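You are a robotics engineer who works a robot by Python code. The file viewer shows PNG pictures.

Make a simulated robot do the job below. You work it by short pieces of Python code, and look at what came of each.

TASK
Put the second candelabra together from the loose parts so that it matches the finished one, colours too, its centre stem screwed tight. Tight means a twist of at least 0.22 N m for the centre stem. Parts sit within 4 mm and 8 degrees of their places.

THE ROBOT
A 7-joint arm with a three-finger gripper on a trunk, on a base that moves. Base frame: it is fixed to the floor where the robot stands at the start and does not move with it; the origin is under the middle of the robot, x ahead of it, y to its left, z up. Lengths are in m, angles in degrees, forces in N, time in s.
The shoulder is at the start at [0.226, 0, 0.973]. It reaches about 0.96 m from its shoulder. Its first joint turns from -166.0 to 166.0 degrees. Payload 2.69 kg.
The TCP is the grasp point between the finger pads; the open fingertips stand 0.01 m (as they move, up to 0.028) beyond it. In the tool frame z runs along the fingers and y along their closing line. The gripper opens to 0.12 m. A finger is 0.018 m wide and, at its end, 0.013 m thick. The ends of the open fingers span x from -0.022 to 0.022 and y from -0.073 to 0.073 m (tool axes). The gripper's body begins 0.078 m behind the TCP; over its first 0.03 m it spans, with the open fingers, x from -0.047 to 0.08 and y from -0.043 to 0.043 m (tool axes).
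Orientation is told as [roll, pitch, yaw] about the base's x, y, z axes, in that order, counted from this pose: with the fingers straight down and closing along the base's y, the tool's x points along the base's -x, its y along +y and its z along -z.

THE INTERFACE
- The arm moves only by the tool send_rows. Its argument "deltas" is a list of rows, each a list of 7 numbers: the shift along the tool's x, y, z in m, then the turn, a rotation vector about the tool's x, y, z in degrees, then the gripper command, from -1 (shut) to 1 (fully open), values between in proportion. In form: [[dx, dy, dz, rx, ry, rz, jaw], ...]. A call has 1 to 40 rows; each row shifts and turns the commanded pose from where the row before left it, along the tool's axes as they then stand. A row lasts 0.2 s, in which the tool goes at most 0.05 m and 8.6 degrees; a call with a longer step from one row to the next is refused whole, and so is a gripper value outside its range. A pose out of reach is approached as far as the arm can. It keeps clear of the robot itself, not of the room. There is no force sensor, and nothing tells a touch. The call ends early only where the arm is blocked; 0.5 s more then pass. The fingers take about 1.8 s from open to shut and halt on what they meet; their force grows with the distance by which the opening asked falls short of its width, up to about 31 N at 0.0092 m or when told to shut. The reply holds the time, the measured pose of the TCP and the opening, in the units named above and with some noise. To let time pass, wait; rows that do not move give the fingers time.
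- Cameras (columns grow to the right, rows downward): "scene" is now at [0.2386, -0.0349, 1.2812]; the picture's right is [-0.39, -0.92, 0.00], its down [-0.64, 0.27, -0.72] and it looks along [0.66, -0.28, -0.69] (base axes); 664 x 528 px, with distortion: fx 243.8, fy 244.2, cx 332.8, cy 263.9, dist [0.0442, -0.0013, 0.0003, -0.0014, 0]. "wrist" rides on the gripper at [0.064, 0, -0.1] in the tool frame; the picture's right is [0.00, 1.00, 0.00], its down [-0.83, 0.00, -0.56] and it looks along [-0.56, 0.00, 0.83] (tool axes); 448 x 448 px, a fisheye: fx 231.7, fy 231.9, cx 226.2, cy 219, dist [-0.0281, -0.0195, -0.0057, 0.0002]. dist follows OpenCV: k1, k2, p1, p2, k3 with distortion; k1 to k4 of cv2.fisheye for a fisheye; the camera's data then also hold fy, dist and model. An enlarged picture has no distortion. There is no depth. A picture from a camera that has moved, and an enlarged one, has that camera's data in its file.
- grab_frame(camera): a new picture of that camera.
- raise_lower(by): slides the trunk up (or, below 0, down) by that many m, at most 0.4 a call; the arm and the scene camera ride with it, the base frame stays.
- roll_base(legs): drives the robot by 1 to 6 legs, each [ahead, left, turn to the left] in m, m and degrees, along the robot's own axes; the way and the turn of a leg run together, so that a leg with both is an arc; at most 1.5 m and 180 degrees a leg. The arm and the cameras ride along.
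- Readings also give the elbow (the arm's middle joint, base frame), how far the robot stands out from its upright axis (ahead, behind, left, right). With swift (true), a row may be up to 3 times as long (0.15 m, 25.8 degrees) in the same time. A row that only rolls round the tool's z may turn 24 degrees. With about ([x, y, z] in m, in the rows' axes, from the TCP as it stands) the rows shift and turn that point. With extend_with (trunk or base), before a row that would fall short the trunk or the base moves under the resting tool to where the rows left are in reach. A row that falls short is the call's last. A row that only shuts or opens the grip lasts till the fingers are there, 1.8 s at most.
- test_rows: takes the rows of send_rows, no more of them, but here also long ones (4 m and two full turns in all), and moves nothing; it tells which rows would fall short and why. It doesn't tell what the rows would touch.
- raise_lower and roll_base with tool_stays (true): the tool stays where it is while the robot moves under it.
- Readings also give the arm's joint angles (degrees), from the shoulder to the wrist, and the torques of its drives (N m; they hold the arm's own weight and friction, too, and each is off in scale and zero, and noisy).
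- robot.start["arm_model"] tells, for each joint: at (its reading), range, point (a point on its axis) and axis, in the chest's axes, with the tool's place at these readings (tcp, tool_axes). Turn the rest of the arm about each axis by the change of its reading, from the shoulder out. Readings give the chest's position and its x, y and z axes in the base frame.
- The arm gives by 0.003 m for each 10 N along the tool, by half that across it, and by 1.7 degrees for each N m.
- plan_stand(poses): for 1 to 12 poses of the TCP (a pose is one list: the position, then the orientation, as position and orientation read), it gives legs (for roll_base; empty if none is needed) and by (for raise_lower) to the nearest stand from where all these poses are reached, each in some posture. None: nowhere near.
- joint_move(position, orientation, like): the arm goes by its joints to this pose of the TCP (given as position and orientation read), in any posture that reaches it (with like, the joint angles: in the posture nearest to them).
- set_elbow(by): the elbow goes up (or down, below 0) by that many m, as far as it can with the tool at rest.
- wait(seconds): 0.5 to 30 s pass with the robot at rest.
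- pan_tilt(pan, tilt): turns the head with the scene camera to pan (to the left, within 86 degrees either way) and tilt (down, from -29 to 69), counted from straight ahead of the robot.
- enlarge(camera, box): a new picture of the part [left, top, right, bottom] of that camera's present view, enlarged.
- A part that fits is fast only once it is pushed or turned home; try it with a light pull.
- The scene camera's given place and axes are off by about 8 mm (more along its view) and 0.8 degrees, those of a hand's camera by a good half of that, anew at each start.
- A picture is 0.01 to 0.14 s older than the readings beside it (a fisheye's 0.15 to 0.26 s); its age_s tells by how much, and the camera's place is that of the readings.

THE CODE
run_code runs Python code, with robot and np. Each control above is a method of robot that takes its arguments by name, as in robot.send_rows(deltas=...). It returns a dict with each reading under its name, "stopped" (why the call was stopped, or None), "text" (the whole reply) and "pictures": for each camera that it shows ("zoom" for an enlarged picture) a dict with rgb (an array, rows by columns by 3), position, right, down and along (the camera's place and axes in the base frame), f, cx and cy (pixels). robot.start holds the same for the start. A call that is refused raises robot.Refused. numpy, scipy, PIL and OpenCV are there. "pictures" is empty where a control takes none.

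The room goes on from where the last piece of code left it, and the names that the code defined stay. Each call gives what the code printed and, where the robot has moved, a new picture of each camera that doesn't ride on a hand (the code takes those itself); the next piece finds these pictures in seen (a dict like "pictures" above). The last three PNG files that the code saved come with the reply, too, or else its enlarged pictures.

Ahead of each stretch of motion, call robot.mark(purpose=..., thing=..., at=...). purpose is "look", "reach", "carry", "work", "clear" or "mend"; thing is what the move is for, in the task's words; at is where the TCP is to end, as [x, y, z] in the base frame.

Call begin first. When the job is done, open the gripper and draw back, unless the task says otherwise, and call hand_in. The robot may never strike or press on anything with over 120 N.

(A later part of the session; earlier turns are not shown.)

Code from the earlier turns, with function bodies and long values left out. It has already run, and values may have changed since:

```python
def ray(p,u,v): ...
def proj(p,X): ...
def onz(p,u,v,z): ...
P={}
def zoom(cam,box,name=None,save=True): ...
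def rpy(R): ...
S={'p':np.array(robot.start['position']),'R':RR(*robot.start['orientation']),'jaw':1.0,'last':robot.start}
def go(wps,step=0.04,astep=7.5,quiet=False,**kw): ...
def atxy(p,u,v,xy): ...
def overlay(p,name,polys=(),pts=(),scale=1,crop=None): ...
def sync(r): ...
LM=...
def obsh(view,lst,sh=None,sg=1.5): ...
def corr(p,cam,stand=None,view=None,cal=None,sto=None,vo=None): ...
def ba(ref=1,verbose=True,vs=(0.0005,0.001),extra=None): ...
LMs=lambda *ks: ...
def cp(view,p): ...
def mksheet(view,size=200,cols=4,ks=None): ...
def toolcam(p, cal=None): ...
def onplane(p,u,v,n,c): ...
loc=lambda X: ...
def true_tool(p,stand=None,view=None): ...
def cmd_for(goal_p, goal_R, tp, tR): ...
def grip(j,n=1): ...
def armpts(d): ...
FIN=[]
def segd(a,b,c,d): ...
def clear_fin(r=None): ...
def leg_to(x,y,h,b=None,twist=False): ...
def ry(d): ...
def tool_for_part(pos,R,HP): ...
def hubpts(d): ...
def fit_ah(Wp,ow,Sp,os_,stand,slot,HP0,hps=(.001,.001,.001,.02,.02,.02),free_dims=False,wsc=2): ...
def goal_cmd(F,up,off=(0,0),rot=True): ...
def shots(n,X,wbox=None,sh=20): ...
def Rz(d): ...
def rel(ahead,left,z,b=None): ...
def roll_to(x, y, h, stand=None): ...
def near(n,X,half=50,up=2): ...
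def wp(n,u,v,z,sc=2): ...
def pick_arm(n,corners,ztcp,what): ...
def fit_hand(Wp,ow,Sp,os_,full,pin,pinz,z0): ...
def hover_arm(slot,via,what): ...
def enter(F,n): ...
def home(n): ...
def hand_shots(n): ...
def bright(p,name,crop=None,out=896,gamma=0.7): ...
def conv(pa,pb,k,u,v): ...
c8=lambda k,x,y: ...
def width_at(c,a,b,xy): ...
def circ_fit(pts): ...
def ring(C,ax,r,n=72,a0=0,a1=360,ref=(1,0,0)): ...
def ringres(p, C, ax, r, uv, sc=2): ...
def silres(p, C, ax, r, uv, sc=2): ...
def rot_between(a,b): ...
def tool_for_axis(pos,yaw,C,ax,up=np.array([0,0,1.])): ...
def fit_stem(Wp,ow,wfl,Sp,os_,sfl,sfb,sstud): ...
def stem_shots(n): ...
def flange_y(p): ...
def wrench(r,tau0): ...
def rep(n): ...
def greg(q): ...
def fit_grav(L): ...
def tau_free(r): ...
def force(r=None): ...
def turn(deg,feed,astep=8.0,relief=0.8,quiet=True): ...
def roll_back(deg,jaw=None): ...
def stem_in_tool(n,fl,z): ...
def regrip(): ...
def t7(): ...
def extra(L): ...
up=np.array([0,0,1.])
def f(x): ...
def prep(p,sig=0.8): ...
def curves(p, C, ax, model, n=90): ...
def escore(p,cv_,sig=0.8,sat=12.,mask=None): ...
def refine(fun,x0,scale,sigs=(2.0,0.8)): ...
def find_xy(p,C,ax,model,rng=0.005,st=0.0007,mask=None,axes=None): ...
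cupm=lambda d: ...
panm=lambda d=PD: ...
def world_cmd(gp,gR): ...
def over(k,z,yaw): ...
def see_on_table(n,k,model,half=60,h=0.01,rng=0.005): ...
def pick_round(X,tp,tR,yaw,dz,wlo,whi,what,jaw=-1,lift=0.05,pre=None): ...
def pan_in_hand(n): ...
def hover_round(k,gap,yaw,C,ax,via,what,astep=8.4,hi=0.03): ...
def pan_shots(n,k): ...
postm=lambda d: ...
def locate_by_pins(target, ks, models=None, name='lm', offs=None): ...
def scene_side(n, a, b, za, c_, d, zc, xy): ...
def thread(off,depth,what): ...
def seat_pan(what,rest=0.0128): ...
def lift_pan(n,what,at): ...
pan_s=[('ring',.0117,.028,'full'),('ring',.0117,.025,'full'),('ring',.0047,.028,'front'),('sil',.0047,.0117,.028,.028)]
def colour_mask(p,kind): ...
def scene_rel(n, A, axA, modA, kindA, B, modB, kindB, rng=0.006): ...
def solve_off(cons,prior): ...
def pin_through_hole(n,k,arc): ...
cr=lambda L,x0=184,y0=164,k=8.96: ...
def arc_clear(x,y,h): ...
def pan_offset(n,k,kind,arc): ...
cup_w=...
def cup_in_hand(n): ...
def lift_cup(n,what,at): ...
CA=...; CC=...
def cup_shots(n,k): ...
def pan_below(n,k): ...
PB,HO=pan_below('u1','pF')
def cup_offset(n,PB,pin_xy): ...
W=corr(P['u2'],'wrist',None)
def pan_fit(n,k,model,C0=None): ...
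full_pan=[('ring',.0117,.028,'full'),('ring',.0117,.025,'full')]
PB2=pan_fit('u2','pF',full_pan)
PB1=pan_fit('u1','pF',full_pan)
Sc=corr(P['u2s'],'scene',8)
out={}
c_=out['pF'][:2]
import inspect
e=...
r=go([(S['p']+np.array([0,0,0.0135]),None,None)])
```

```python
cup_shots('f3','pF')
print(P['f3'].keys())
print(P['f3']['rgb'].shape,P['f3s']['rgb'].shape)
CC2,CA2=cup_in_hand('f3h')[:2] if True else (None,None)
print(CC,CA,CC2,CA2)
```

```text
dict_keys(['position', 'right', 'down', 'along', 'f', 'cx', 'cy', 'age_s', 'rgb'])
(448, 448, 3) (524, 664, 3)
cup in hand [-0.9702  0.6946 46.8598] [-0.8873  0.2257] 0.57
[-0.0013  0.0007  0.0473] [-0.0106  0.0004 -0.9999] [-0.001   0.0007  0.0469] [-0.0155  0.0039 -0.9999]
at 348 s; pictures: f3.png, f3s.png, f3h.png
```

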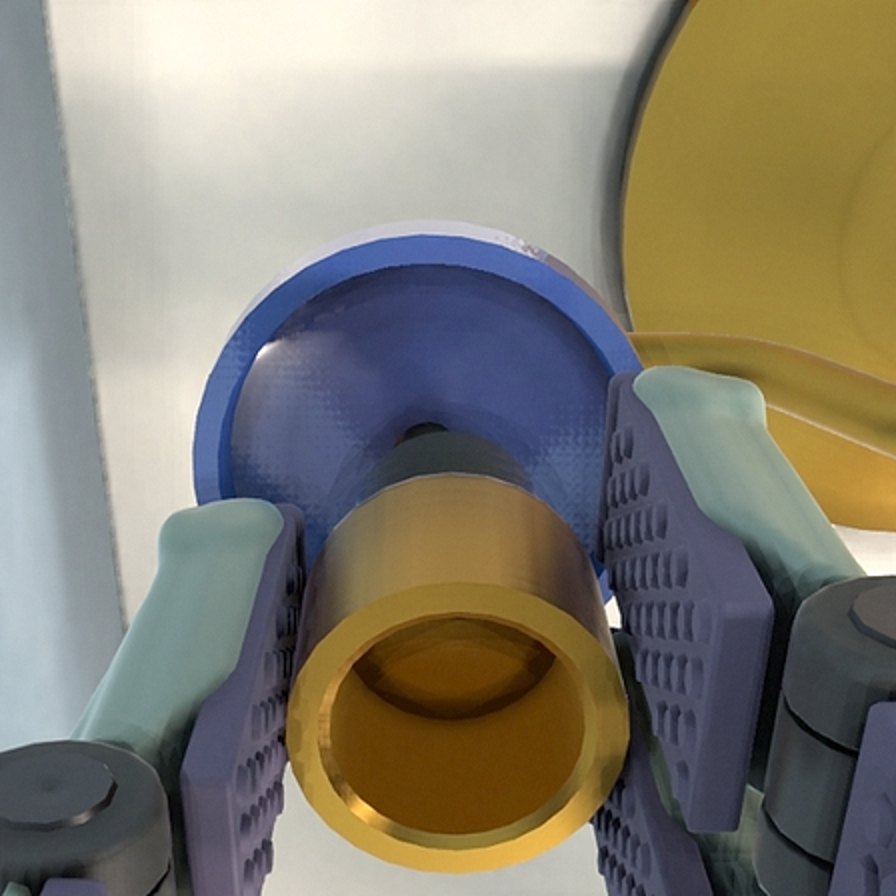

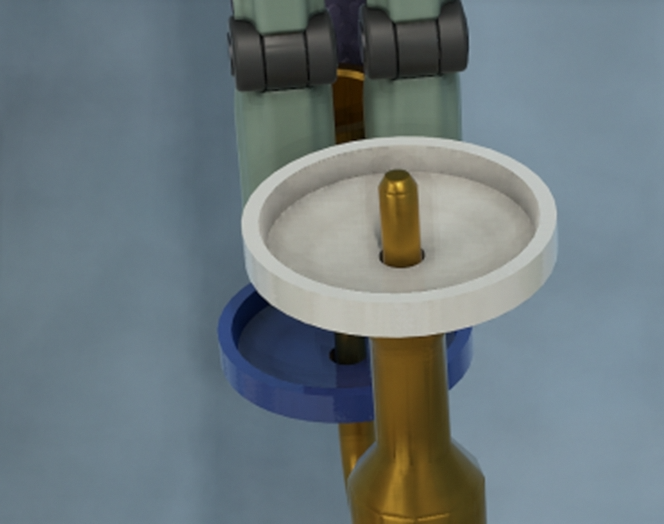

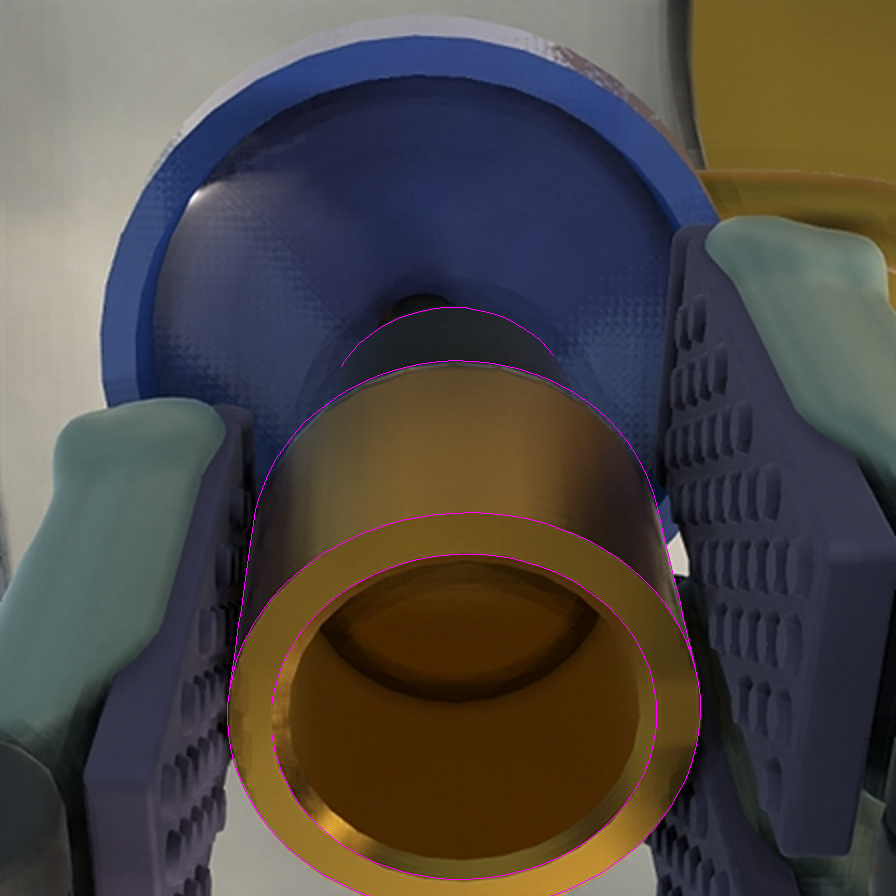

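```python
print(panm()); print(pan_s); print(full_pan); print(cup_w)
p=corr(P['f3'],'wrist',None)
tp,tR=true_tool(P['f3'],None)
print(tp,rpy(tR) if callable(rpy) else None)
print('cup bottom',tp+tR@CC2, tR@CA2)
PB=pan_fit('f3','pF',full_pan)
print(PB)
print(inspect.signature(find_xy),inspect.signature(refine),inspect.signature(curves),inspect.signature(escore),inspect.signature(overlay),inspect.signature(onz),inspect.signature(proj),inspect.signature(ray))
```

```text
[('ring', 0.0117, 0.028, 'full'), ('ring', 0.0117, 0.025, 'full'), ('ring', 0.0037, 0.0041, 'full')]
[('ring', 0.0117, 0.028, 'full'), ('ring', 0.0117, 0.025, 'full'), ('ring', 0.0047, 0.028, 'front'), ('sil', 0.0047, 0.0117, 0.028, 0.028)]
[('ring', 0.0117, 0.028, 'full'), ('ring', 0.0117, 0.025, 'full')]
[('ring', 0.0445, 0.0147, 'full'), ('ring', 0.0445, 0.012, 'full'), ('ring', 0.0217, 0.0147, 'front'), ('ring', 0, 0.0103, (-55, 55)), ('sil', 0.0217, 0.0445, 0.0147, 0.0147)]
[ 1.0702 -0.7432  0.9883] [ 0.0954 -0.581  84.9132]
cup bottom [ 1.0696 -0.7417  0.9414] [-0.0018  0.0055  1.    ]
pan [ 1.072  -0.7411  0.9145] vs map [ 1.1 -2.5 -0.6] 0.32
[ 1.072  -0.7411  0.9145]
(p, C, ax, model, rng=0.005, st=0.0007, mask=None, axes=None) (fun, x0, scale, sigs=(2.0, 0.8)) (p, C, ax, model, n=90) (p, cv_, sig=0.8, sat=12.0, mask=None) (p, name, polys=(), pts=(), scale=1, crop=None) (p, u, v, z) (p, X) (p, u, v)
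at 348 s; pictures: f3.png
```

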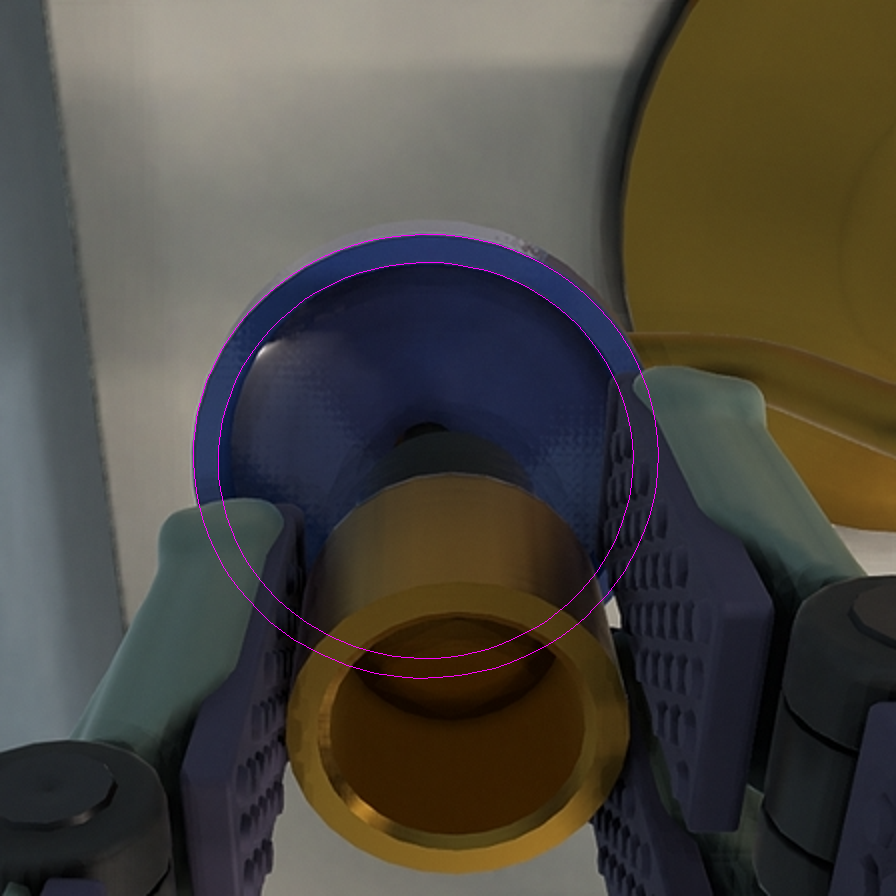

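```python
def pan_fixz(n,k,z,model=None,C0=None,show=None):
    p=corr(P[n],'wrist',None)
    model=model or full_pan
    m=colour_mask(p,'blue' if k in('pF','pN') else 'green') if k!='pC' else None
    C=np.array(LM[k]).copy() if C0 is None else np.array(C0).copy(); C[2]=z
    C1=find_xy(p,C,up,model,rng=0.006,mask=m)
    if isinstance(C1,tuple): C1=C1[0]
    from scipy.optimize import minimize
    best=None
    f=lambda x,sig: -escore(p,curves(p,np.array([x[0]/1000,x[1]/1000,z]),up,model),sig=sig,mask=m)
    x=C1[:2]*1000
    for sig in (2,1.2,0.8):
        r=minimize(lambda x:f(x,sig),x,method='Nelder-Mead',options=dict(initial_simplex=[x,x+[.3,0],x+[0,.3]],xatol=.01,fatol=1e-5)); x=r.x
    C=np.array([x[0]/1000,x[1]/1000,z])
    if show: overlay(p,show,curves(p,C,up,model),scale=2)
    return C,-r.fun
for n in ['u1','u1h','u2','f3','f3h']:
    tp,tR=true_tool(P[n],None)
    print(n,'tool',tp,rpy(tR),'cup',tp+tR@CC)
    for z in (0.9125,0.9145,0.9171,0.919):
        try: print('   ',z,pan_fixz(n,'pF',z))
        except Exception as e: print('err',e)
bright(P['u1'],'u1',None) if False else None
from PIL import Image
for n in ['u1','u2']:
    Image.fromarray(P[n]['rgb']).resize((896,896),Image.LANCZOS).save(n+'_v.png')
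```

```text
u1 tool [ 1.0708 -0.7387  0.9928] [ 0.1734 -0.5304 84.9082] cup [ 1.07   -0.7369  0.9455]
    0.9125 (array([ 1.0699, -0.7391,  0.9125]), np.float64(0.35455062985420227))
    0.9145 (array([ 1.0698, -0.7394,  0.9145]), np.float64(0.3659306764602661))
    0.9171 (array([ 1.0696, -0.7399,  0.9171]), np.float64(0.33322641253471375))
    0.919 (array([ 1.0692, -0.7403,  0.919 ]), np.float64(0.2830512225627899))
u1h tool [ 1.0708 -0.7387  0.9928] [ 0.1734 -0.5304 84.9082] cup [ 1.07   -0.7369  0.9455]
    0.9125 (array([ 1.07  , -0.739 ,  0.9125]), np.float64(0.29504719376564026))
    0.9145 (array([ 1.0698, -0.7394,  0.9145]), np.float64(0.34389397501945496))
    0.9171 (array([ 1.0696, -0.7399,  0.9171]), np.float64(0.2905190885066986))
    0.919 (array([ 1.0698, -0.7403,  0.919 ]), np.float64(0.23370487987995148))
u2 tool [ 1.0703 -0.7407  0.9853] [-0.5628 -0.4573 84.9345] cup [ 1.0702 -0.739   0.9381]
    0.9125 (array([ 1.0719, -0.739 ,  0.9125]), np.float64(0.3002907931804657))
    0.9145 (array([ 1.0717, -0.7394,  0.9145]), np.float64(0.30479687452316284))
    0.9171 (array([ 1.0714, -0.7399,  0.9171]), np.float64(0.29959696531295776))
    0.919 (array([ 1.0711, -0.7403,  0.919 ]), np.float64(0.26643043756484985))
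f3 tool [ 1.0702 -0.7432  0.9883] [ 0.0954 -0.581  84.9132] cup [ 1.0695 -0.7413  0.941 ]
    0.9125 (array([ 1.0721, -0.7406,  0.9125]), np.float64(0.3057481646537781))
    0.9145 (array([ 1.072 , -0.7411,  0.9145]), np.float64(0.32311105728149414))
    0.9171 (array([ 1.0716, -0.7416,  0.9171]), np.float64(0.3157828152179718))
    0.919 (array([ 1.0715, -0.742 ,  0.919 ]), np.float64(0.29559504985809326))
f3h tool [ 1.0702 -0.7432  0.9883] [ 0.0954 -0.581  84.9132] cup [ 1.0695 -0.7413  0.941 ]
    0.9125 (array([ 1.0718, -0.7405,  0.9125]), np.float64(0.2675957679748535))
    0.9145 (array([ 1.0719, -0.741 ,  0.9145]), np.float64(0.29285529255867004))
    0.9171 (array([ 1.0716, -0.7415,  0.9171]), np.float64(0.2864680290222168))
    0.919 (array([ 1.0716, -0.7419,  0.919 ]), np.float64(0.2614210247993469))
at 348 s; pictures: u1_v.png, u2_v.png
```

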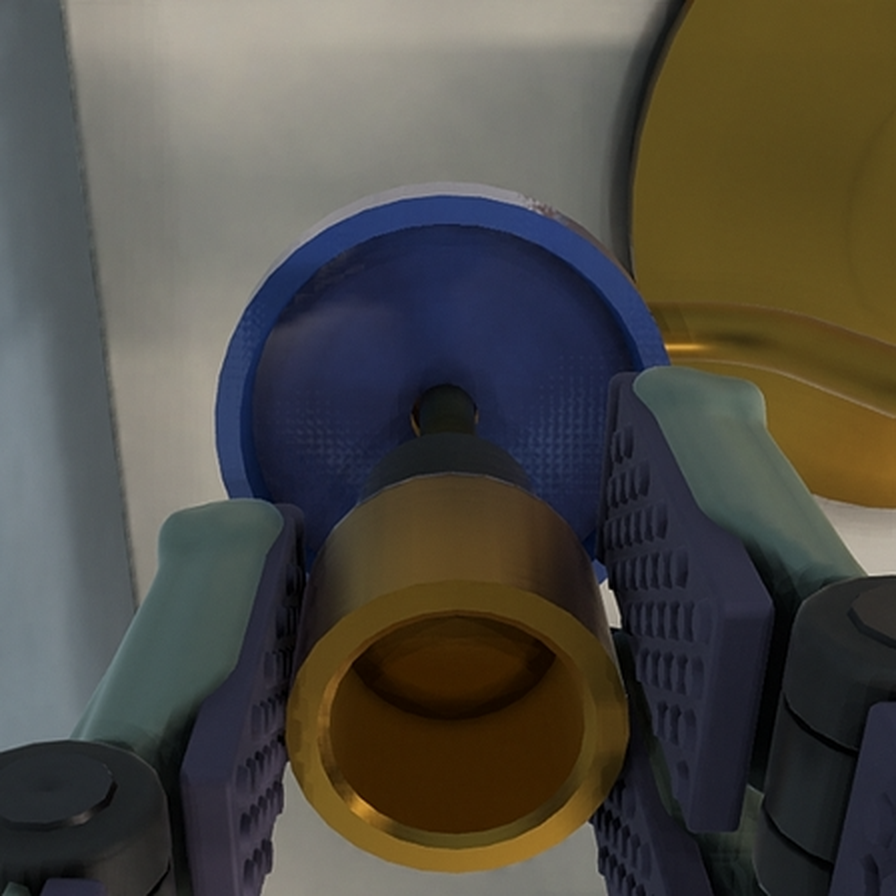

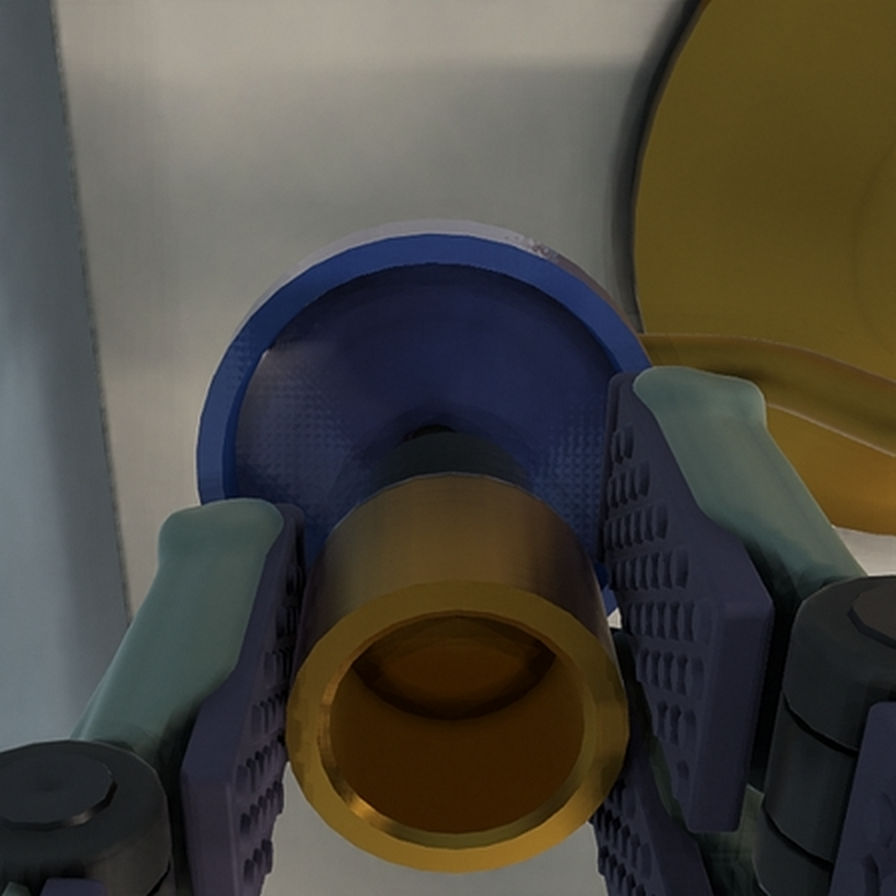

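```python
import cv2
def warp_plane(n,z,x0,x1,y0,y1,res=0.0002):
    p=corr(P[n],'wrist',None)
    xs=np.arange(x0,x1,res); ys=np.arange(y0,y1,res)
    X,Y=np.meshgrid(xs,ys)
    W=np.stack([X,Y,np.full_like(X,z)],-1)-np.array(p['position'])
    d=W@np.array(p['along'])
    u=p['f']*(W@np.array(p['right']))/d+p['cx']; v=p['f']*(W@np.array(p['down']))/d+p['cy']
    return cv2.remap(P[n]['rgb'],u.astype(np.float32),v.astype(np.float32),cv2.INTER_CUBIC)
ims=[warp_plane(n,0.785,0.96,1.17,-0.80,-0.66,0.0003) for n in ('u1','u2','f3')]
g=[cv2.cvtColor(i,cv2.COLOR_RGB2GRAY).astype(float) for i in ims]
# table edge and disc edge per row
for i,n in zip(ims,('u1','u2','f3')):
    out=[]
    for y in (-0.77,-0.76,-0.75,-0.74):
        r=int((y+0.80)/0.0003); row=i[r-3:r+4].astype(float).mean(0)
        b=row[:,2]; d=np.diff(cv2.GaussianBlur(b[None],(0,0),1.5)[0])
        seg=d[100:300]; j=np.argmax(seg)+100
        rr=row[:,0]; d2=np.diff(cv2.GaussianBlur(rr[None],(0,0),1.5)[0]); j2=np.argmin(d2[560:680])+560
        out.append((round(0.96+j*0.0003,4),round(0.96+j2*0.0003,4)))
    print(n,out)
Image.fromarray(np.vstack(ims)).save('cmp.png')
```

```text
u1 [(np.float64(1.0245), np.float64(1.1523)), (np.float64(1.0293), np.float64(1.155)), (np.float64(1.0326), np.float64(1.1574)), (np.float64(1.0332), np.float64(1.1601))]
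u2 [(np.float64(1.0263), np.float64(1.1535)), (np.float64(1.0317), np.float64(1.1562)), (np.float64(1.035), np.float64(1.1586)), (np.float64(1.0359), np.float64(1.1613))]
f3 [(np.float64(1.0269), np.float64(1.152)), (np.float64(1.032), np.float64(1.1547)), (np.float64(1.035), np.float64(1.1574)), (np.float64(1.0353), np.float64(1.1601))]
at 348 s; pictures: cmp.png
```

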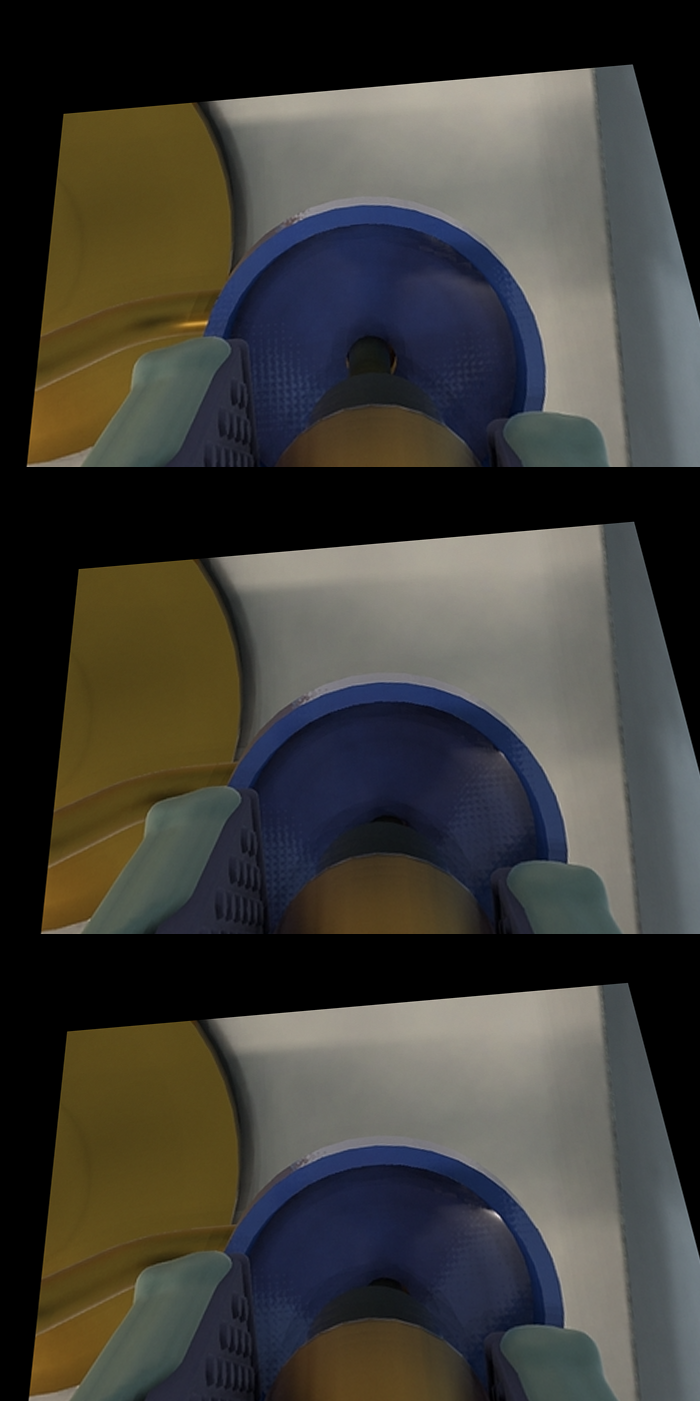

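```python
ims=[P[n]['rgb'] for n in ('u1s','u2s','f3s')]
Image.fromarray(np.hstack([i[:,170:600] for i in ims])).resize((1935,786),Image.LANCZOS).save('cmp.png')
for n in ('u1s','u2s','f3s'):
    p=corr(P[n],'scene',8)
    ax_=(np.array(p['right']),np.array(p['down']))
    for k,mk in (('pC',None),('pF','blue')):
        C=np.array(LM[k])-[0,0,0.020]
        r=find_xy(p,C,up,pan_s,rng=0.006,st=0.0004,mask=colour_mask(p,mk) if mk else None,axes=ax_)
        C1=r[0] if isinstance(r,tuple) else r
        print(n,k,np.round([(C1-C)@ax_[0]*1000,(C1-C)@ax_[1]*1000],2), r[1:] if isinstance(r,tuple) else '')
print(ax_)
```

```text
u1s pC [-0.18  0.29] (np.float64(0.6692478656768799),)
u1s pF [ 0.1  -0.36] (np.float64(0.24804405868053436),)
u2s pC [-0.23  0.27] (np.float64(0.6583948135375977),)
u2s pF [-0.01 -0.25] (np.float64(0.24345587193965912),)
f3s pC [-0.18  0.41] (np.float64(0.6618655920028687),)
f3s pF [ 0.08 -0.11] (np.float64(0.2393680363893509),)
(array([-0.2947, -0.9556,  0.0067]), array([-0.6365,  0.191 , -0.7473]))
at 348 s; pictures: cmp.png
```

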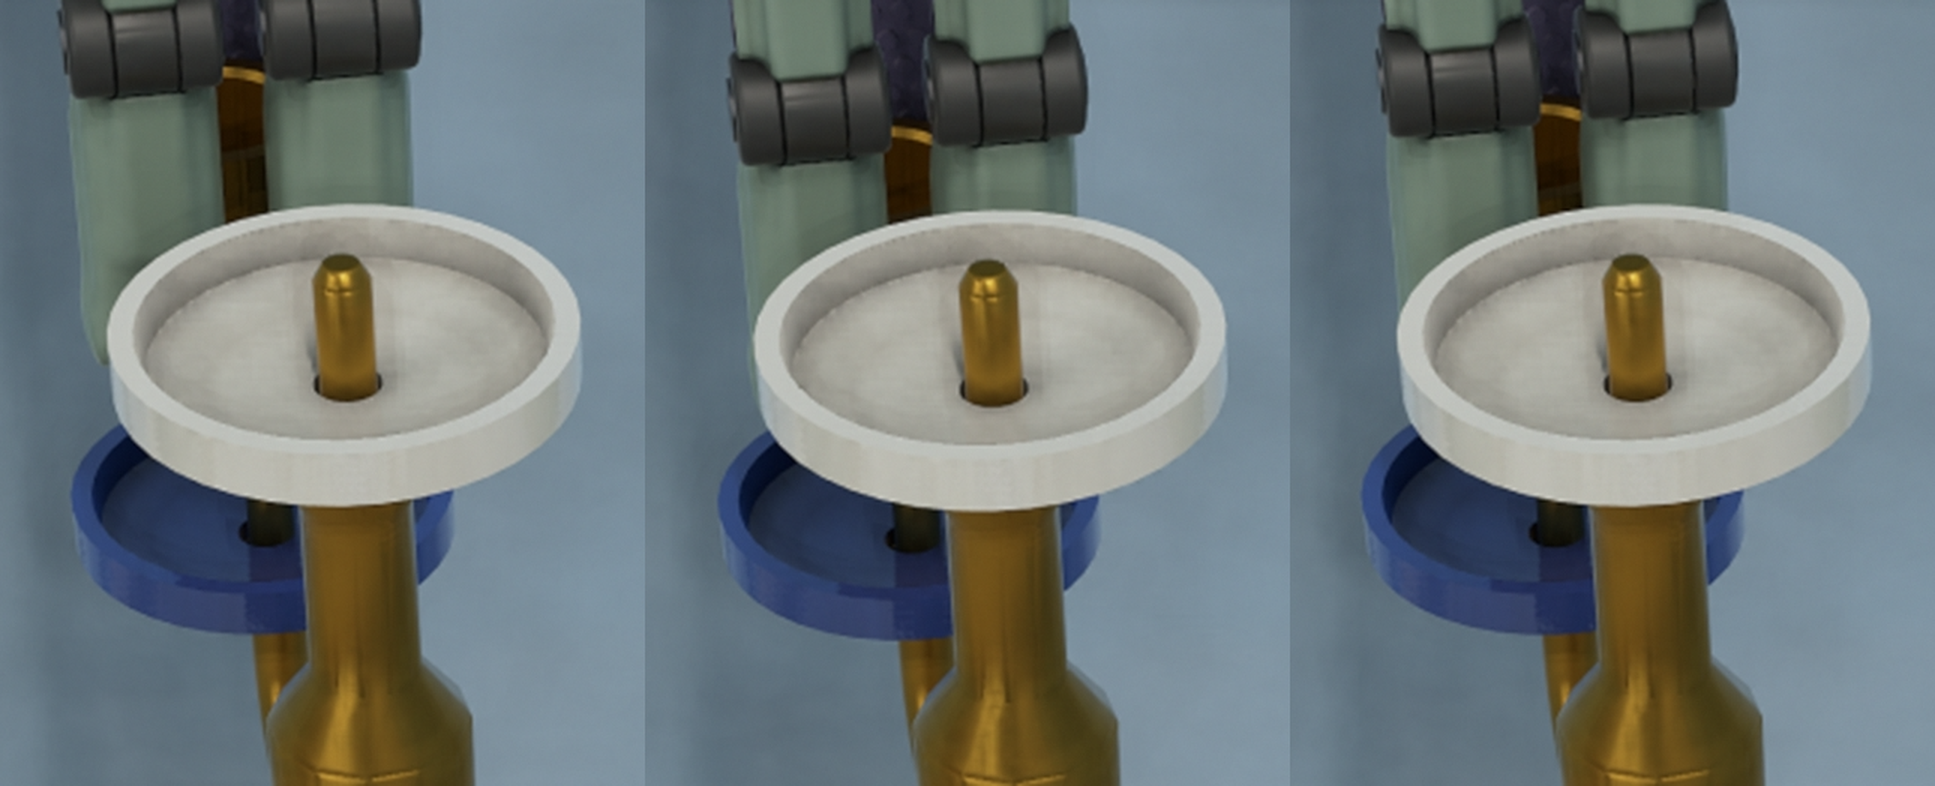

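```python
print(FIN)
a=zoom('scene',(105,275,185,339),'fn1',save=True)
b=zoom('scene',(120,220,190,276),'fn2',save=True)
c=zoom('scene',(355,385,415,433),'fn3',save=True)
```

```text
[array([ 0.9454, -0.2904,  1.1833]), array([ 1.0056, -0.2082,  1.094 ]), array([ 0.8667, -0.2123,  1.1385]), array([ 1.0298, -0.3729,  1.1373]), array([ 0.8602, -0.3659,  1.0903])]
at 348 s; pictures: fn1.png, fn2.png, fn3.png
```

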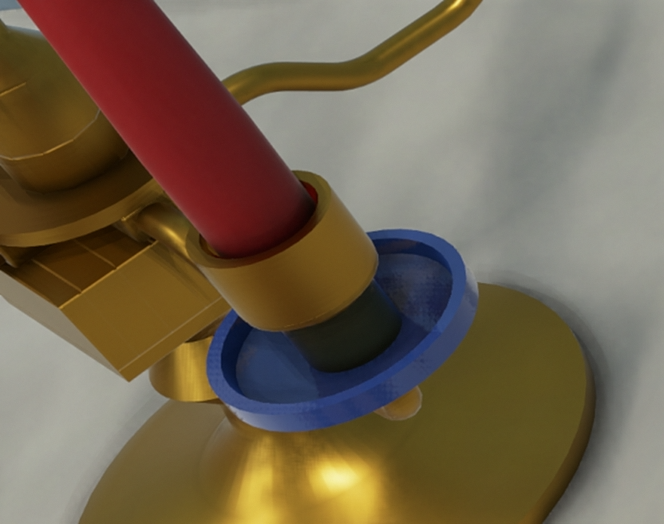

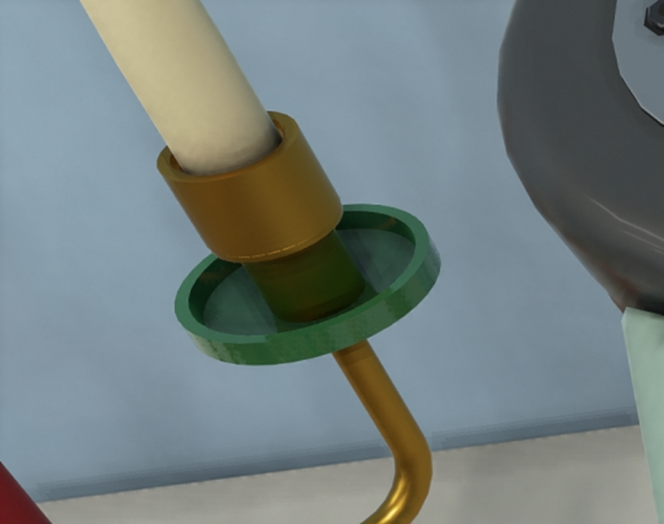

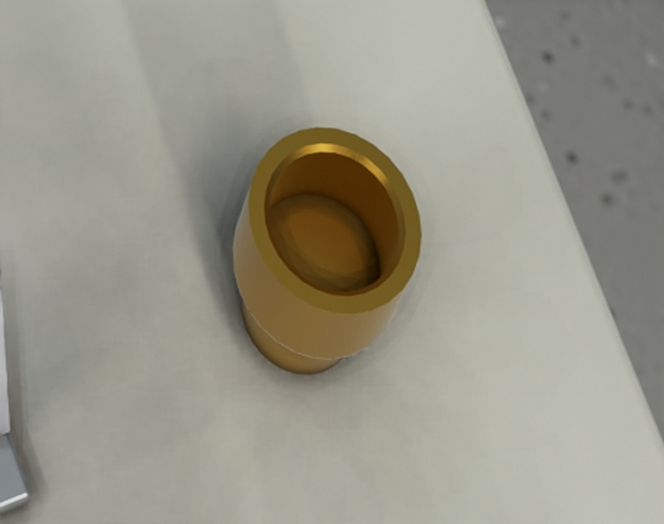

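```python
CC,CA=CC2,CA2
def cup_off(n,k,zpan,pin_rel=(0,0),show=True):
    C,s=pan_fixz(n,k,zpan,show=n if show else None)
    tp,tR=true_tool(P[n],None)
    cb=tp+tR@CC
    tip=C+[pin_rel[0],pin_rel[1],0.020]
    off=cb-tip
    print('pan',C,round(s,2),'cup-tip mm',np.round(off*1000,2),'tilt',np.round(np.degrees((tR@CA)[:2]),2))
    return off
off=cup_off('f3','pF',0.9178,(-0.0003,-0.0005),False)
robot.mark(purpose='mend',thing='candle cup on the far arm',at=list(map(float,S['p']-[off[0],off[1],0.001])))
go([(S['p']-[off[0],off[1],0.001],None,None)])
cup_shots('u3','pF')
off=cup_off('u3','pF',0.9178,(-0.0003,-0.0005))
print(force())
```

```text
pan [ 1.0715 -0.7417  0.9178] 0.31 cup-tip mm [-1.64  0.46  3.61] tilt [-0.1   0.32]
t 348.5 pos [1.0705, -0.7419, 0.9882] ori [0.1, -0.6, 84.8] w 0.0284 stopped None
   q [-44.9, 105.3, 82.4, 51.0, 82.9, 105.8, 58.0] tau [-0.72, 21.87, -7.34, 0.83, 0.3, -0.01, 0.11] base [0.2346, -0.5099, -29.2] chest z 1.0239
   err mm [-1.0643  1.1682 -0.4072] deg [-0.0231 -0.0555  0.144 ]
pan [ 1.0711 -0.7425  0.9178] 0.27 cup-tip mm [-0.54  0.17  2.8 ] tilt [-0.03  0.32]
[ 0.4092  0.1424 -0.3316]
at 349 s; pictures: scene, u3s.png, u3.png
```

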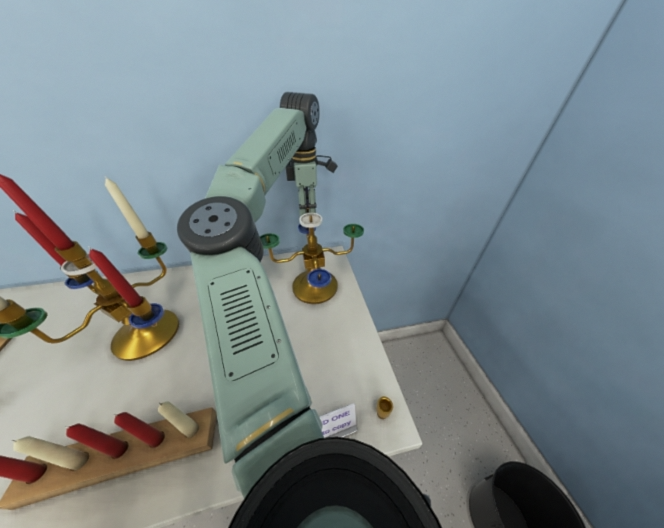

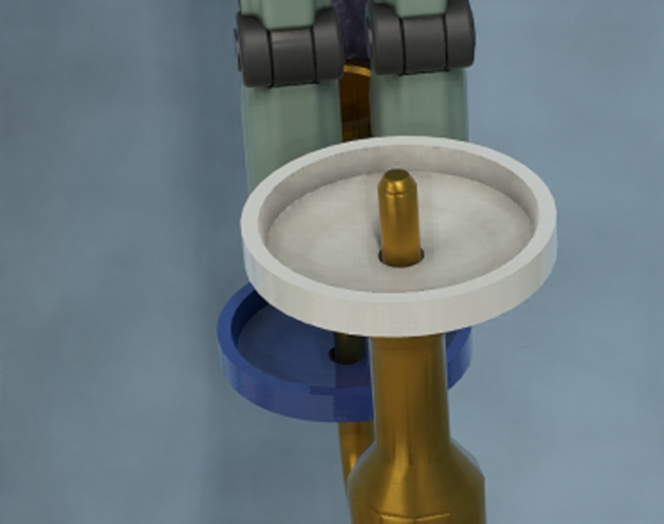

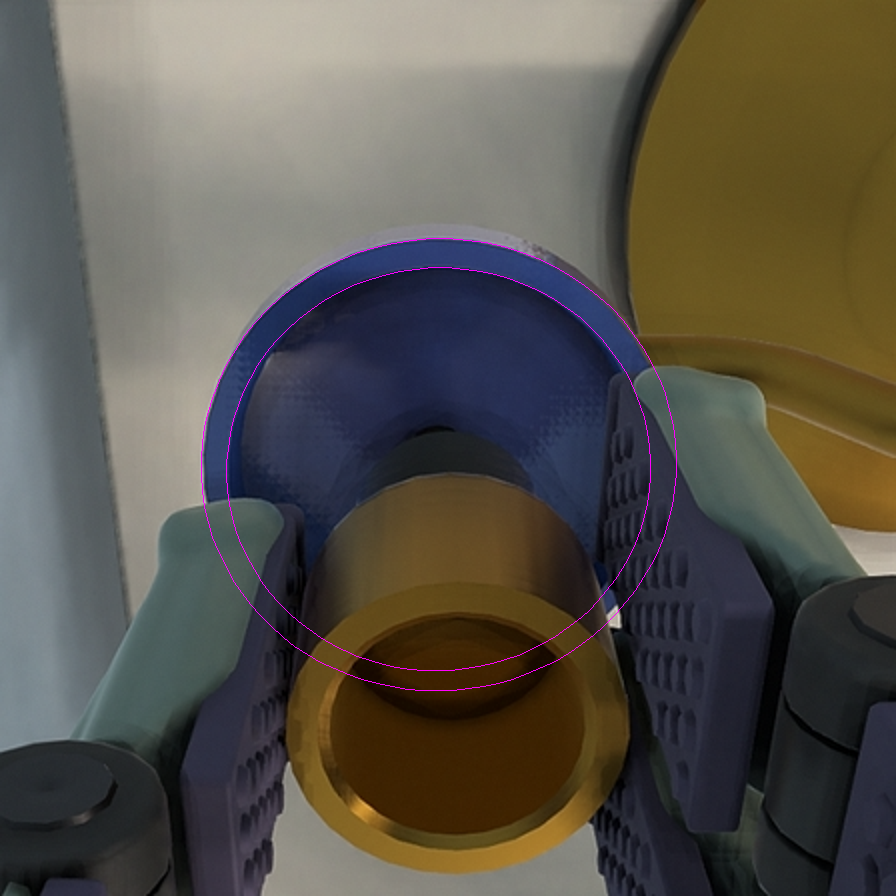

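```python
from scipy.optimize import minimize
def nm(f,x0,st,sigs=(2,1.2,0.8)):
    x=np.array(x0,float); st=np.array(st,float)
    for sig in sigs:
        r=minimize(lambda y:f(y*st,sig),x/st,method='Nelder-Mead',options=dict(initial_simplex=[x/st]+[x/st+e for e in np.eye(len(x))],xatol=.02,fatol=1e-5,maxfev=1500)); x=r.x*st
    return x,-r.fun
for n in ('u3s','f3s'):
    p=corr(P[n],'scene',8); ri,dn=np.array(p['right']),np.array(p['down'])
    for k,mk in (('pC',None),('pF','blue')):
        C=np.array(LM[k])-[0,0,0.020]; m=colour_mask(p,mk) if mk else None
        f=lambda x,sig:-escore(p,curves(p,C+x[0]*ri+x[1]*dn,up,[('ring',0.0117,x[2],'full'),('ring',0.0117,x[3],'full'),('ring',x[4],x[2],'front')]),sig=sig,mask=m)
        x,s=nm(f,[0,0,0.028,0.025,0.0047],[.0002]*5)
        print(n,k,np.round(x*1000,2),round(s,2))
p=corr(P['fn3'],'scene',8)
C=np.array([0.5844,-0.7751,0.780])
C=onz(p,330,220,0.8246); C[2]=0.780; print(C)
f=lambda x,sig:-escore(p,curves(p,C+[x[0],x[1],0],up,[('ring',x[4],x[2],'full'),('ring',x[4],x[3],'full'),('ring',x[5],x[2],'front'),('ring',0,x[6],(-55,55)),('sil',x[5],x[4],x[2],x[2])]),sig=sig)
x,s=nm(f,[0,0,0.0147,0.012,0.0445,0.0217,0.0103],[.0003]*7,(3,2,1.2,0.8))
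print(np.round(x*1000,2),s)
overlay(p,'fn3o',curves(p,C+[x[0],x[1],0],up,[('ring',x[4],x[2],'full'),('ring',x[4],x[3],'full'),('ring',x[5],x[2],'front'),('ring',0,x[6],(-55,55)),('sil',x[5],x[4],x[2],x[2])]),scale=2)
```

```text
u3s pC [-0.15  0.33 28.   24.96  4.72] 0.67
u3s pF [ 0.14 -0.33 27.96 25.06  5.  ] 0.24
f3s pC [-0.19  0.42 27.96 24.92  4.68] 0.66
f3s pF [-0.02 -0.07 27.9  24.86  4.83] 0.24
[ 0.5839 -0.775   0.78  ]
[-0.05 -0.65 14.71 12.04 45.18 21.85 10.61] 0.6150736212730408
at 349 s; pictures: fn3o.png
```

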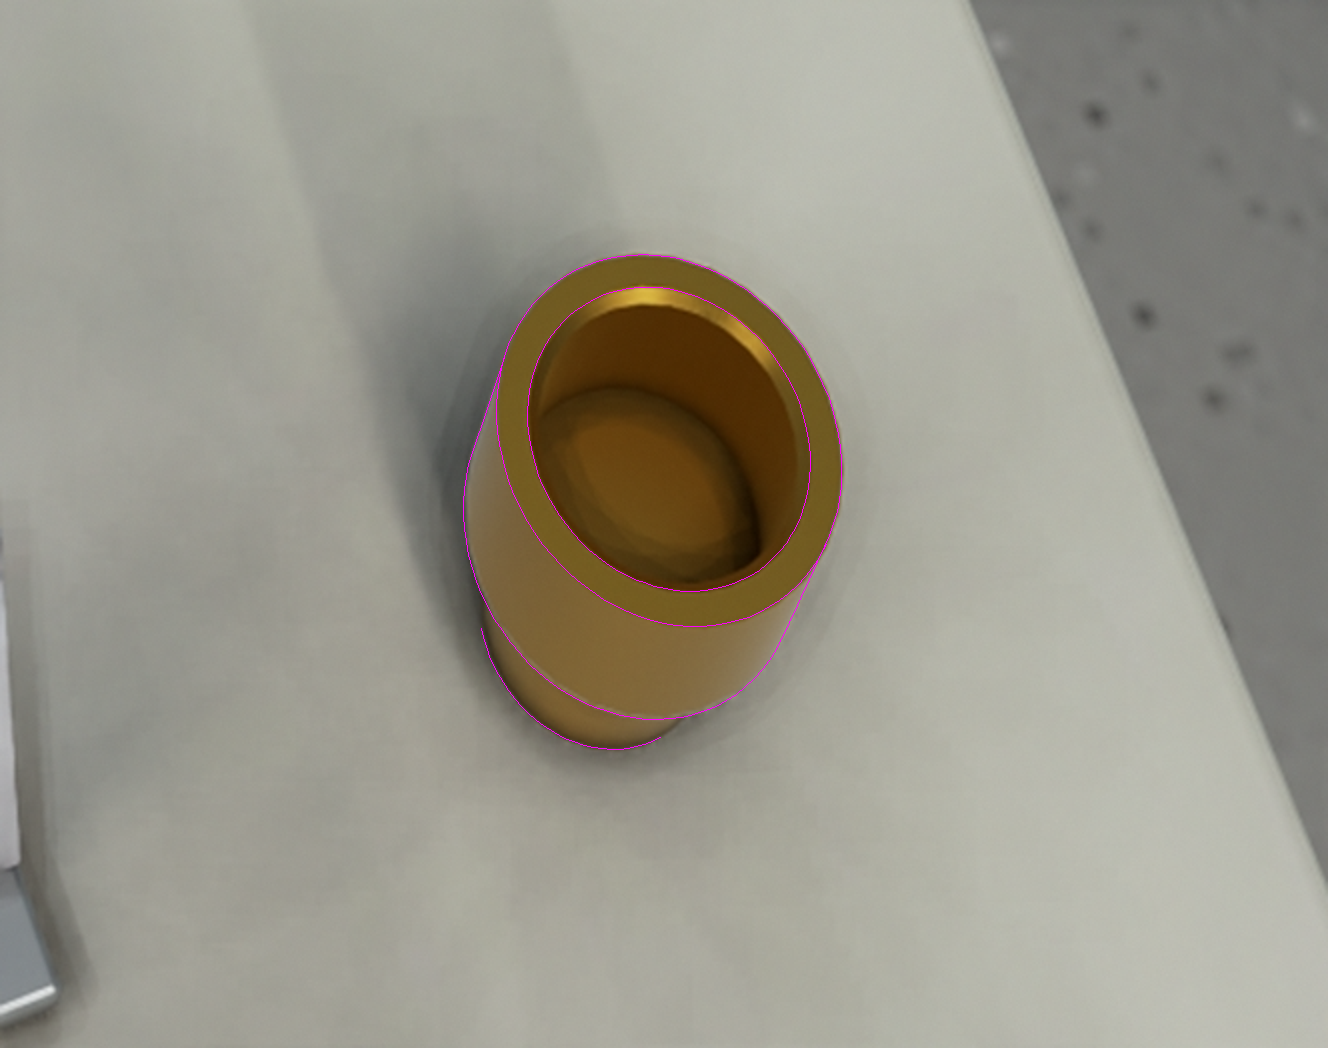

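```python
im=Image.fromarray(P['u3s']['rgb']).crop((210,0,500,200)).resize((1450,1000),Image.LANCZOS); im.save('k1.png')
im=Image.fromarray((np.clip((P['u3s']['rgb']/255.)**0.55,0,1)*255).astype(np.uint8)).crop((290,300,410,400)).resize((1200,1000),Image.LANCZOS); im.save('k2.png')
```

```text
at 349 s; pictures: k1.png, k2.png
```

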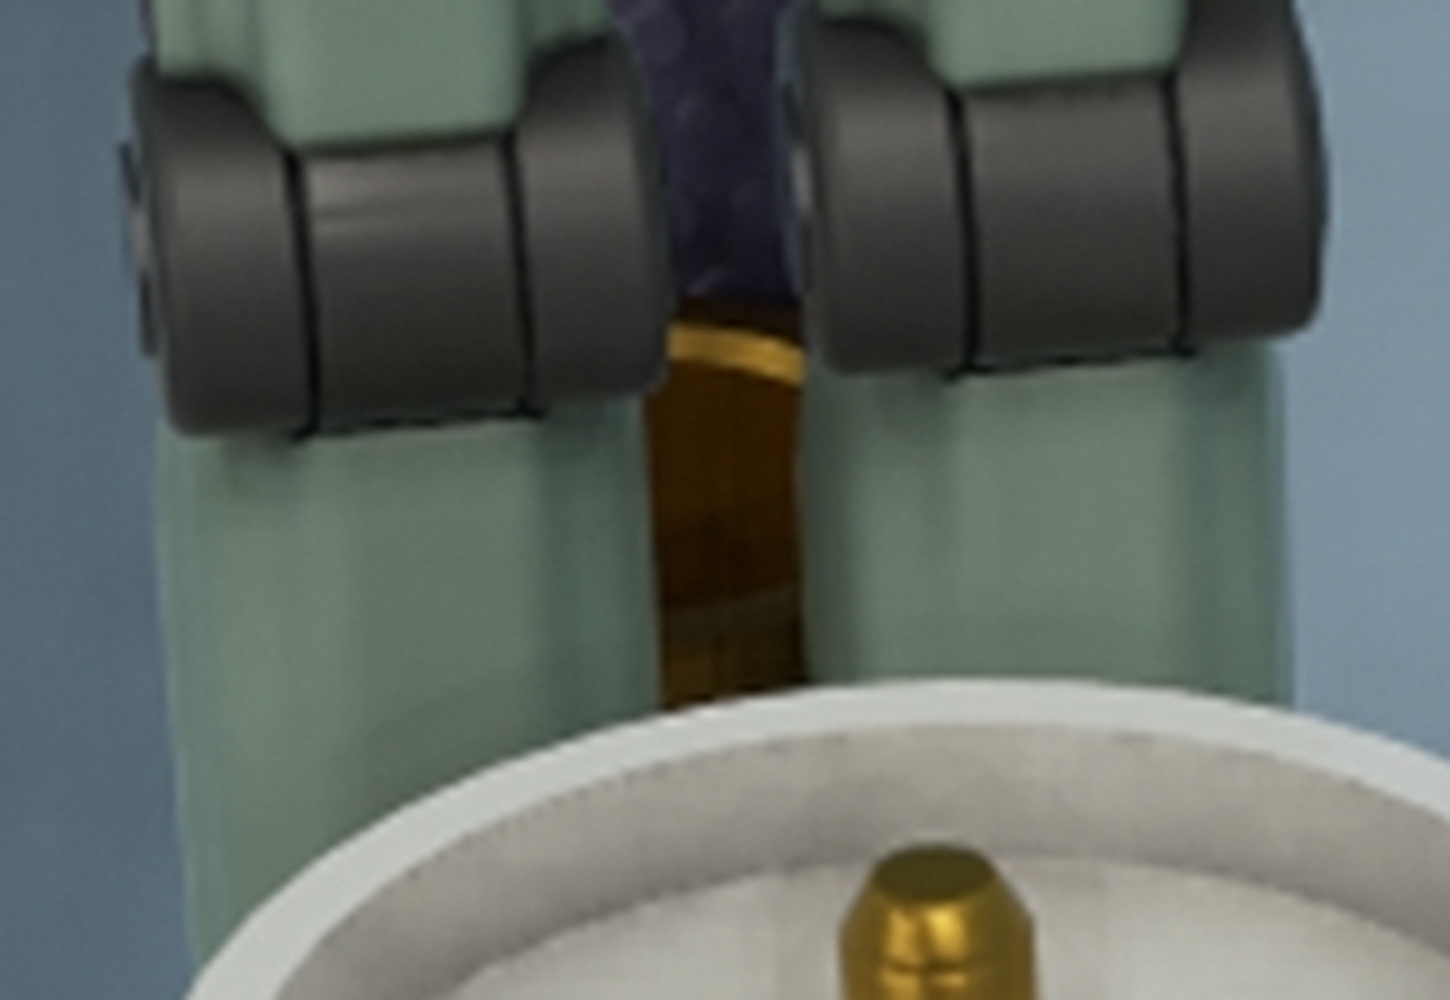

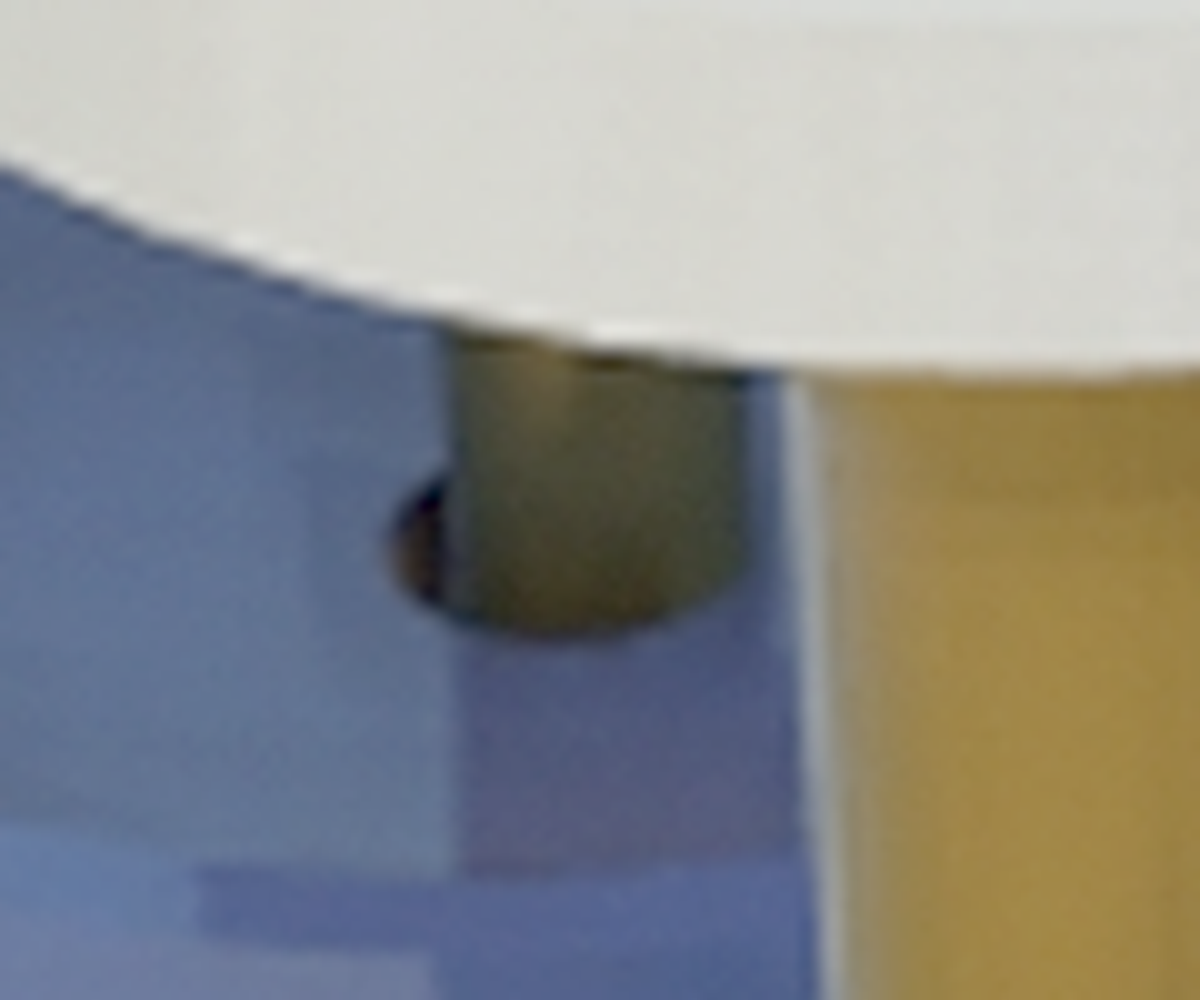

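```python
p=corr(P['u3s'],'scene',8)
tp,tR=true_tool(P['u3'],None)
def hit(p,u,v,X0,nrm):
    d=np.array(ray(p,u,v)); 
    if d.ndim>1: d=d[-1]
    o=np.array(p['position']); t=((X0-o)@nrm)/(d@nrm); return o+t*d
print(ray(p,355,100))
pin=hit(p,349.5,355.5,LM['pF'],tR[:,1]); print('pin at floor',pin)
# put the tool's y=0 plane 0.8 mm short of the pin
X0=LM['pF']+tR[:,1]*(0.0008-0.0007)
for yy in (0.019,0.023,0.027):
    F=hit(p,355,100,X0+tR[:,1]*yy,tR[:,1])
    F0=F-tR[:,1]*yy
    # slide along tool z to the cup's bottom level
    zc=(0.940-F0[2])/tR[2,2]
    B=F0+tR[:,2]*zc+tR[:,0]*CC[0]
    print(yy,F,'cup - pin along tool x (mm)',round((B-pin)@tR[:,0]*1000,2))
print(tR)
```

```text
(array([ 0.448 , -0.6257,  1.3371]), array([ 0.8577, -0.1634, -0.4875]))
pin at floor [ 1.0707 -0.7392  0.9206]
0.019 [ 1.0516 -0.7407  0.994 ] cup - pin along tool x (mm) 1.54
0.023 [ 1.0477 -0.74    0.9962] cup - pin along tool x (mm) 1.12
0.027 [ 1.0437 -0.7392  0.9984] cup - pin along tool x (mm) 0.7
[[-0.0891 -0.996  -0.002 ]
 [-0.996   0.0891  0.0101]
 [-0.0099  0.0029 -0.9999]]
at 349 s; pictures: none, as the robot has not moved
```

```python
from scipy.ndimage import map_coordinates, gaussian_filter
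def arcfit(n,u0,u1,v0,v1,pin):
    p=corr(P[n],'scene',8); im=P[n]['rgb'].astype(float)
    ch=im[...,0]+im[...,1]-2*im[...,2]
    pts=[]
    for u in range(u0,u1):
        col=ch[v0:v1,u]; j=np.argmax(col); w=np.clip(col-0.55*col[j]-0.45*np.median(col),0,None)
        w[:max(j-6,0)]=0; w[j+7:]=0
        pts.append((u,v0+(w*np.arange(len(w))).sum()/w.sum()))
    pts=np.array(pts)
    from scipy.optimize import least_squares
    tx=np.array([-0.0891,-0.996,0])
    def res(x):
        C=np.array([pin[0]-0.0008,pin[1],x[1]])+tx*x[0]
        W=np.array([onz(p,u,v,x[1]) for u,v in pts])
        return (np.linalg.norm(W[:,:2]-C[:2],axis=1)-0.0115)*1000
    r=least_squares(res,[0,0.984],x_scale=[.001,.001])
    print(n,'cup top - pin along tool x mm',round(r.x[0]*1000,2),'z',round(r.x[1],4),'rms',np.round(np.std(r.fun),3))
arcfit('u3s',346,369,58,86,pin)
arcfit('f3s',339,361,62,90,pin)
for n in ('u1s','u2s'):
    Image.fromarray(P[n]['rgb']).crop((300,20,400,120)).resize((500,500),Image.LANCZOS).save(n+'_c.png')
arcfit('u1s',322,344,36,62,pin)
arcfit('u2s',333,357,76,102,pin)
```

```text
u3s cup top - pin along tool x mm 0.83 z 0.9854 rms 0.03
f3s cup top - pin along tool x mm -0.77 z 0.9846 rms 0.047
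u1s cup top - pin along tool x mm -3.81 z 0.9907 rms 0.059
u2s cup top - pin along tool x mm 2.47 z 0.9814 rms 1.037
at 349 s; pictures: u1s_c.png, u2s_c.png
```

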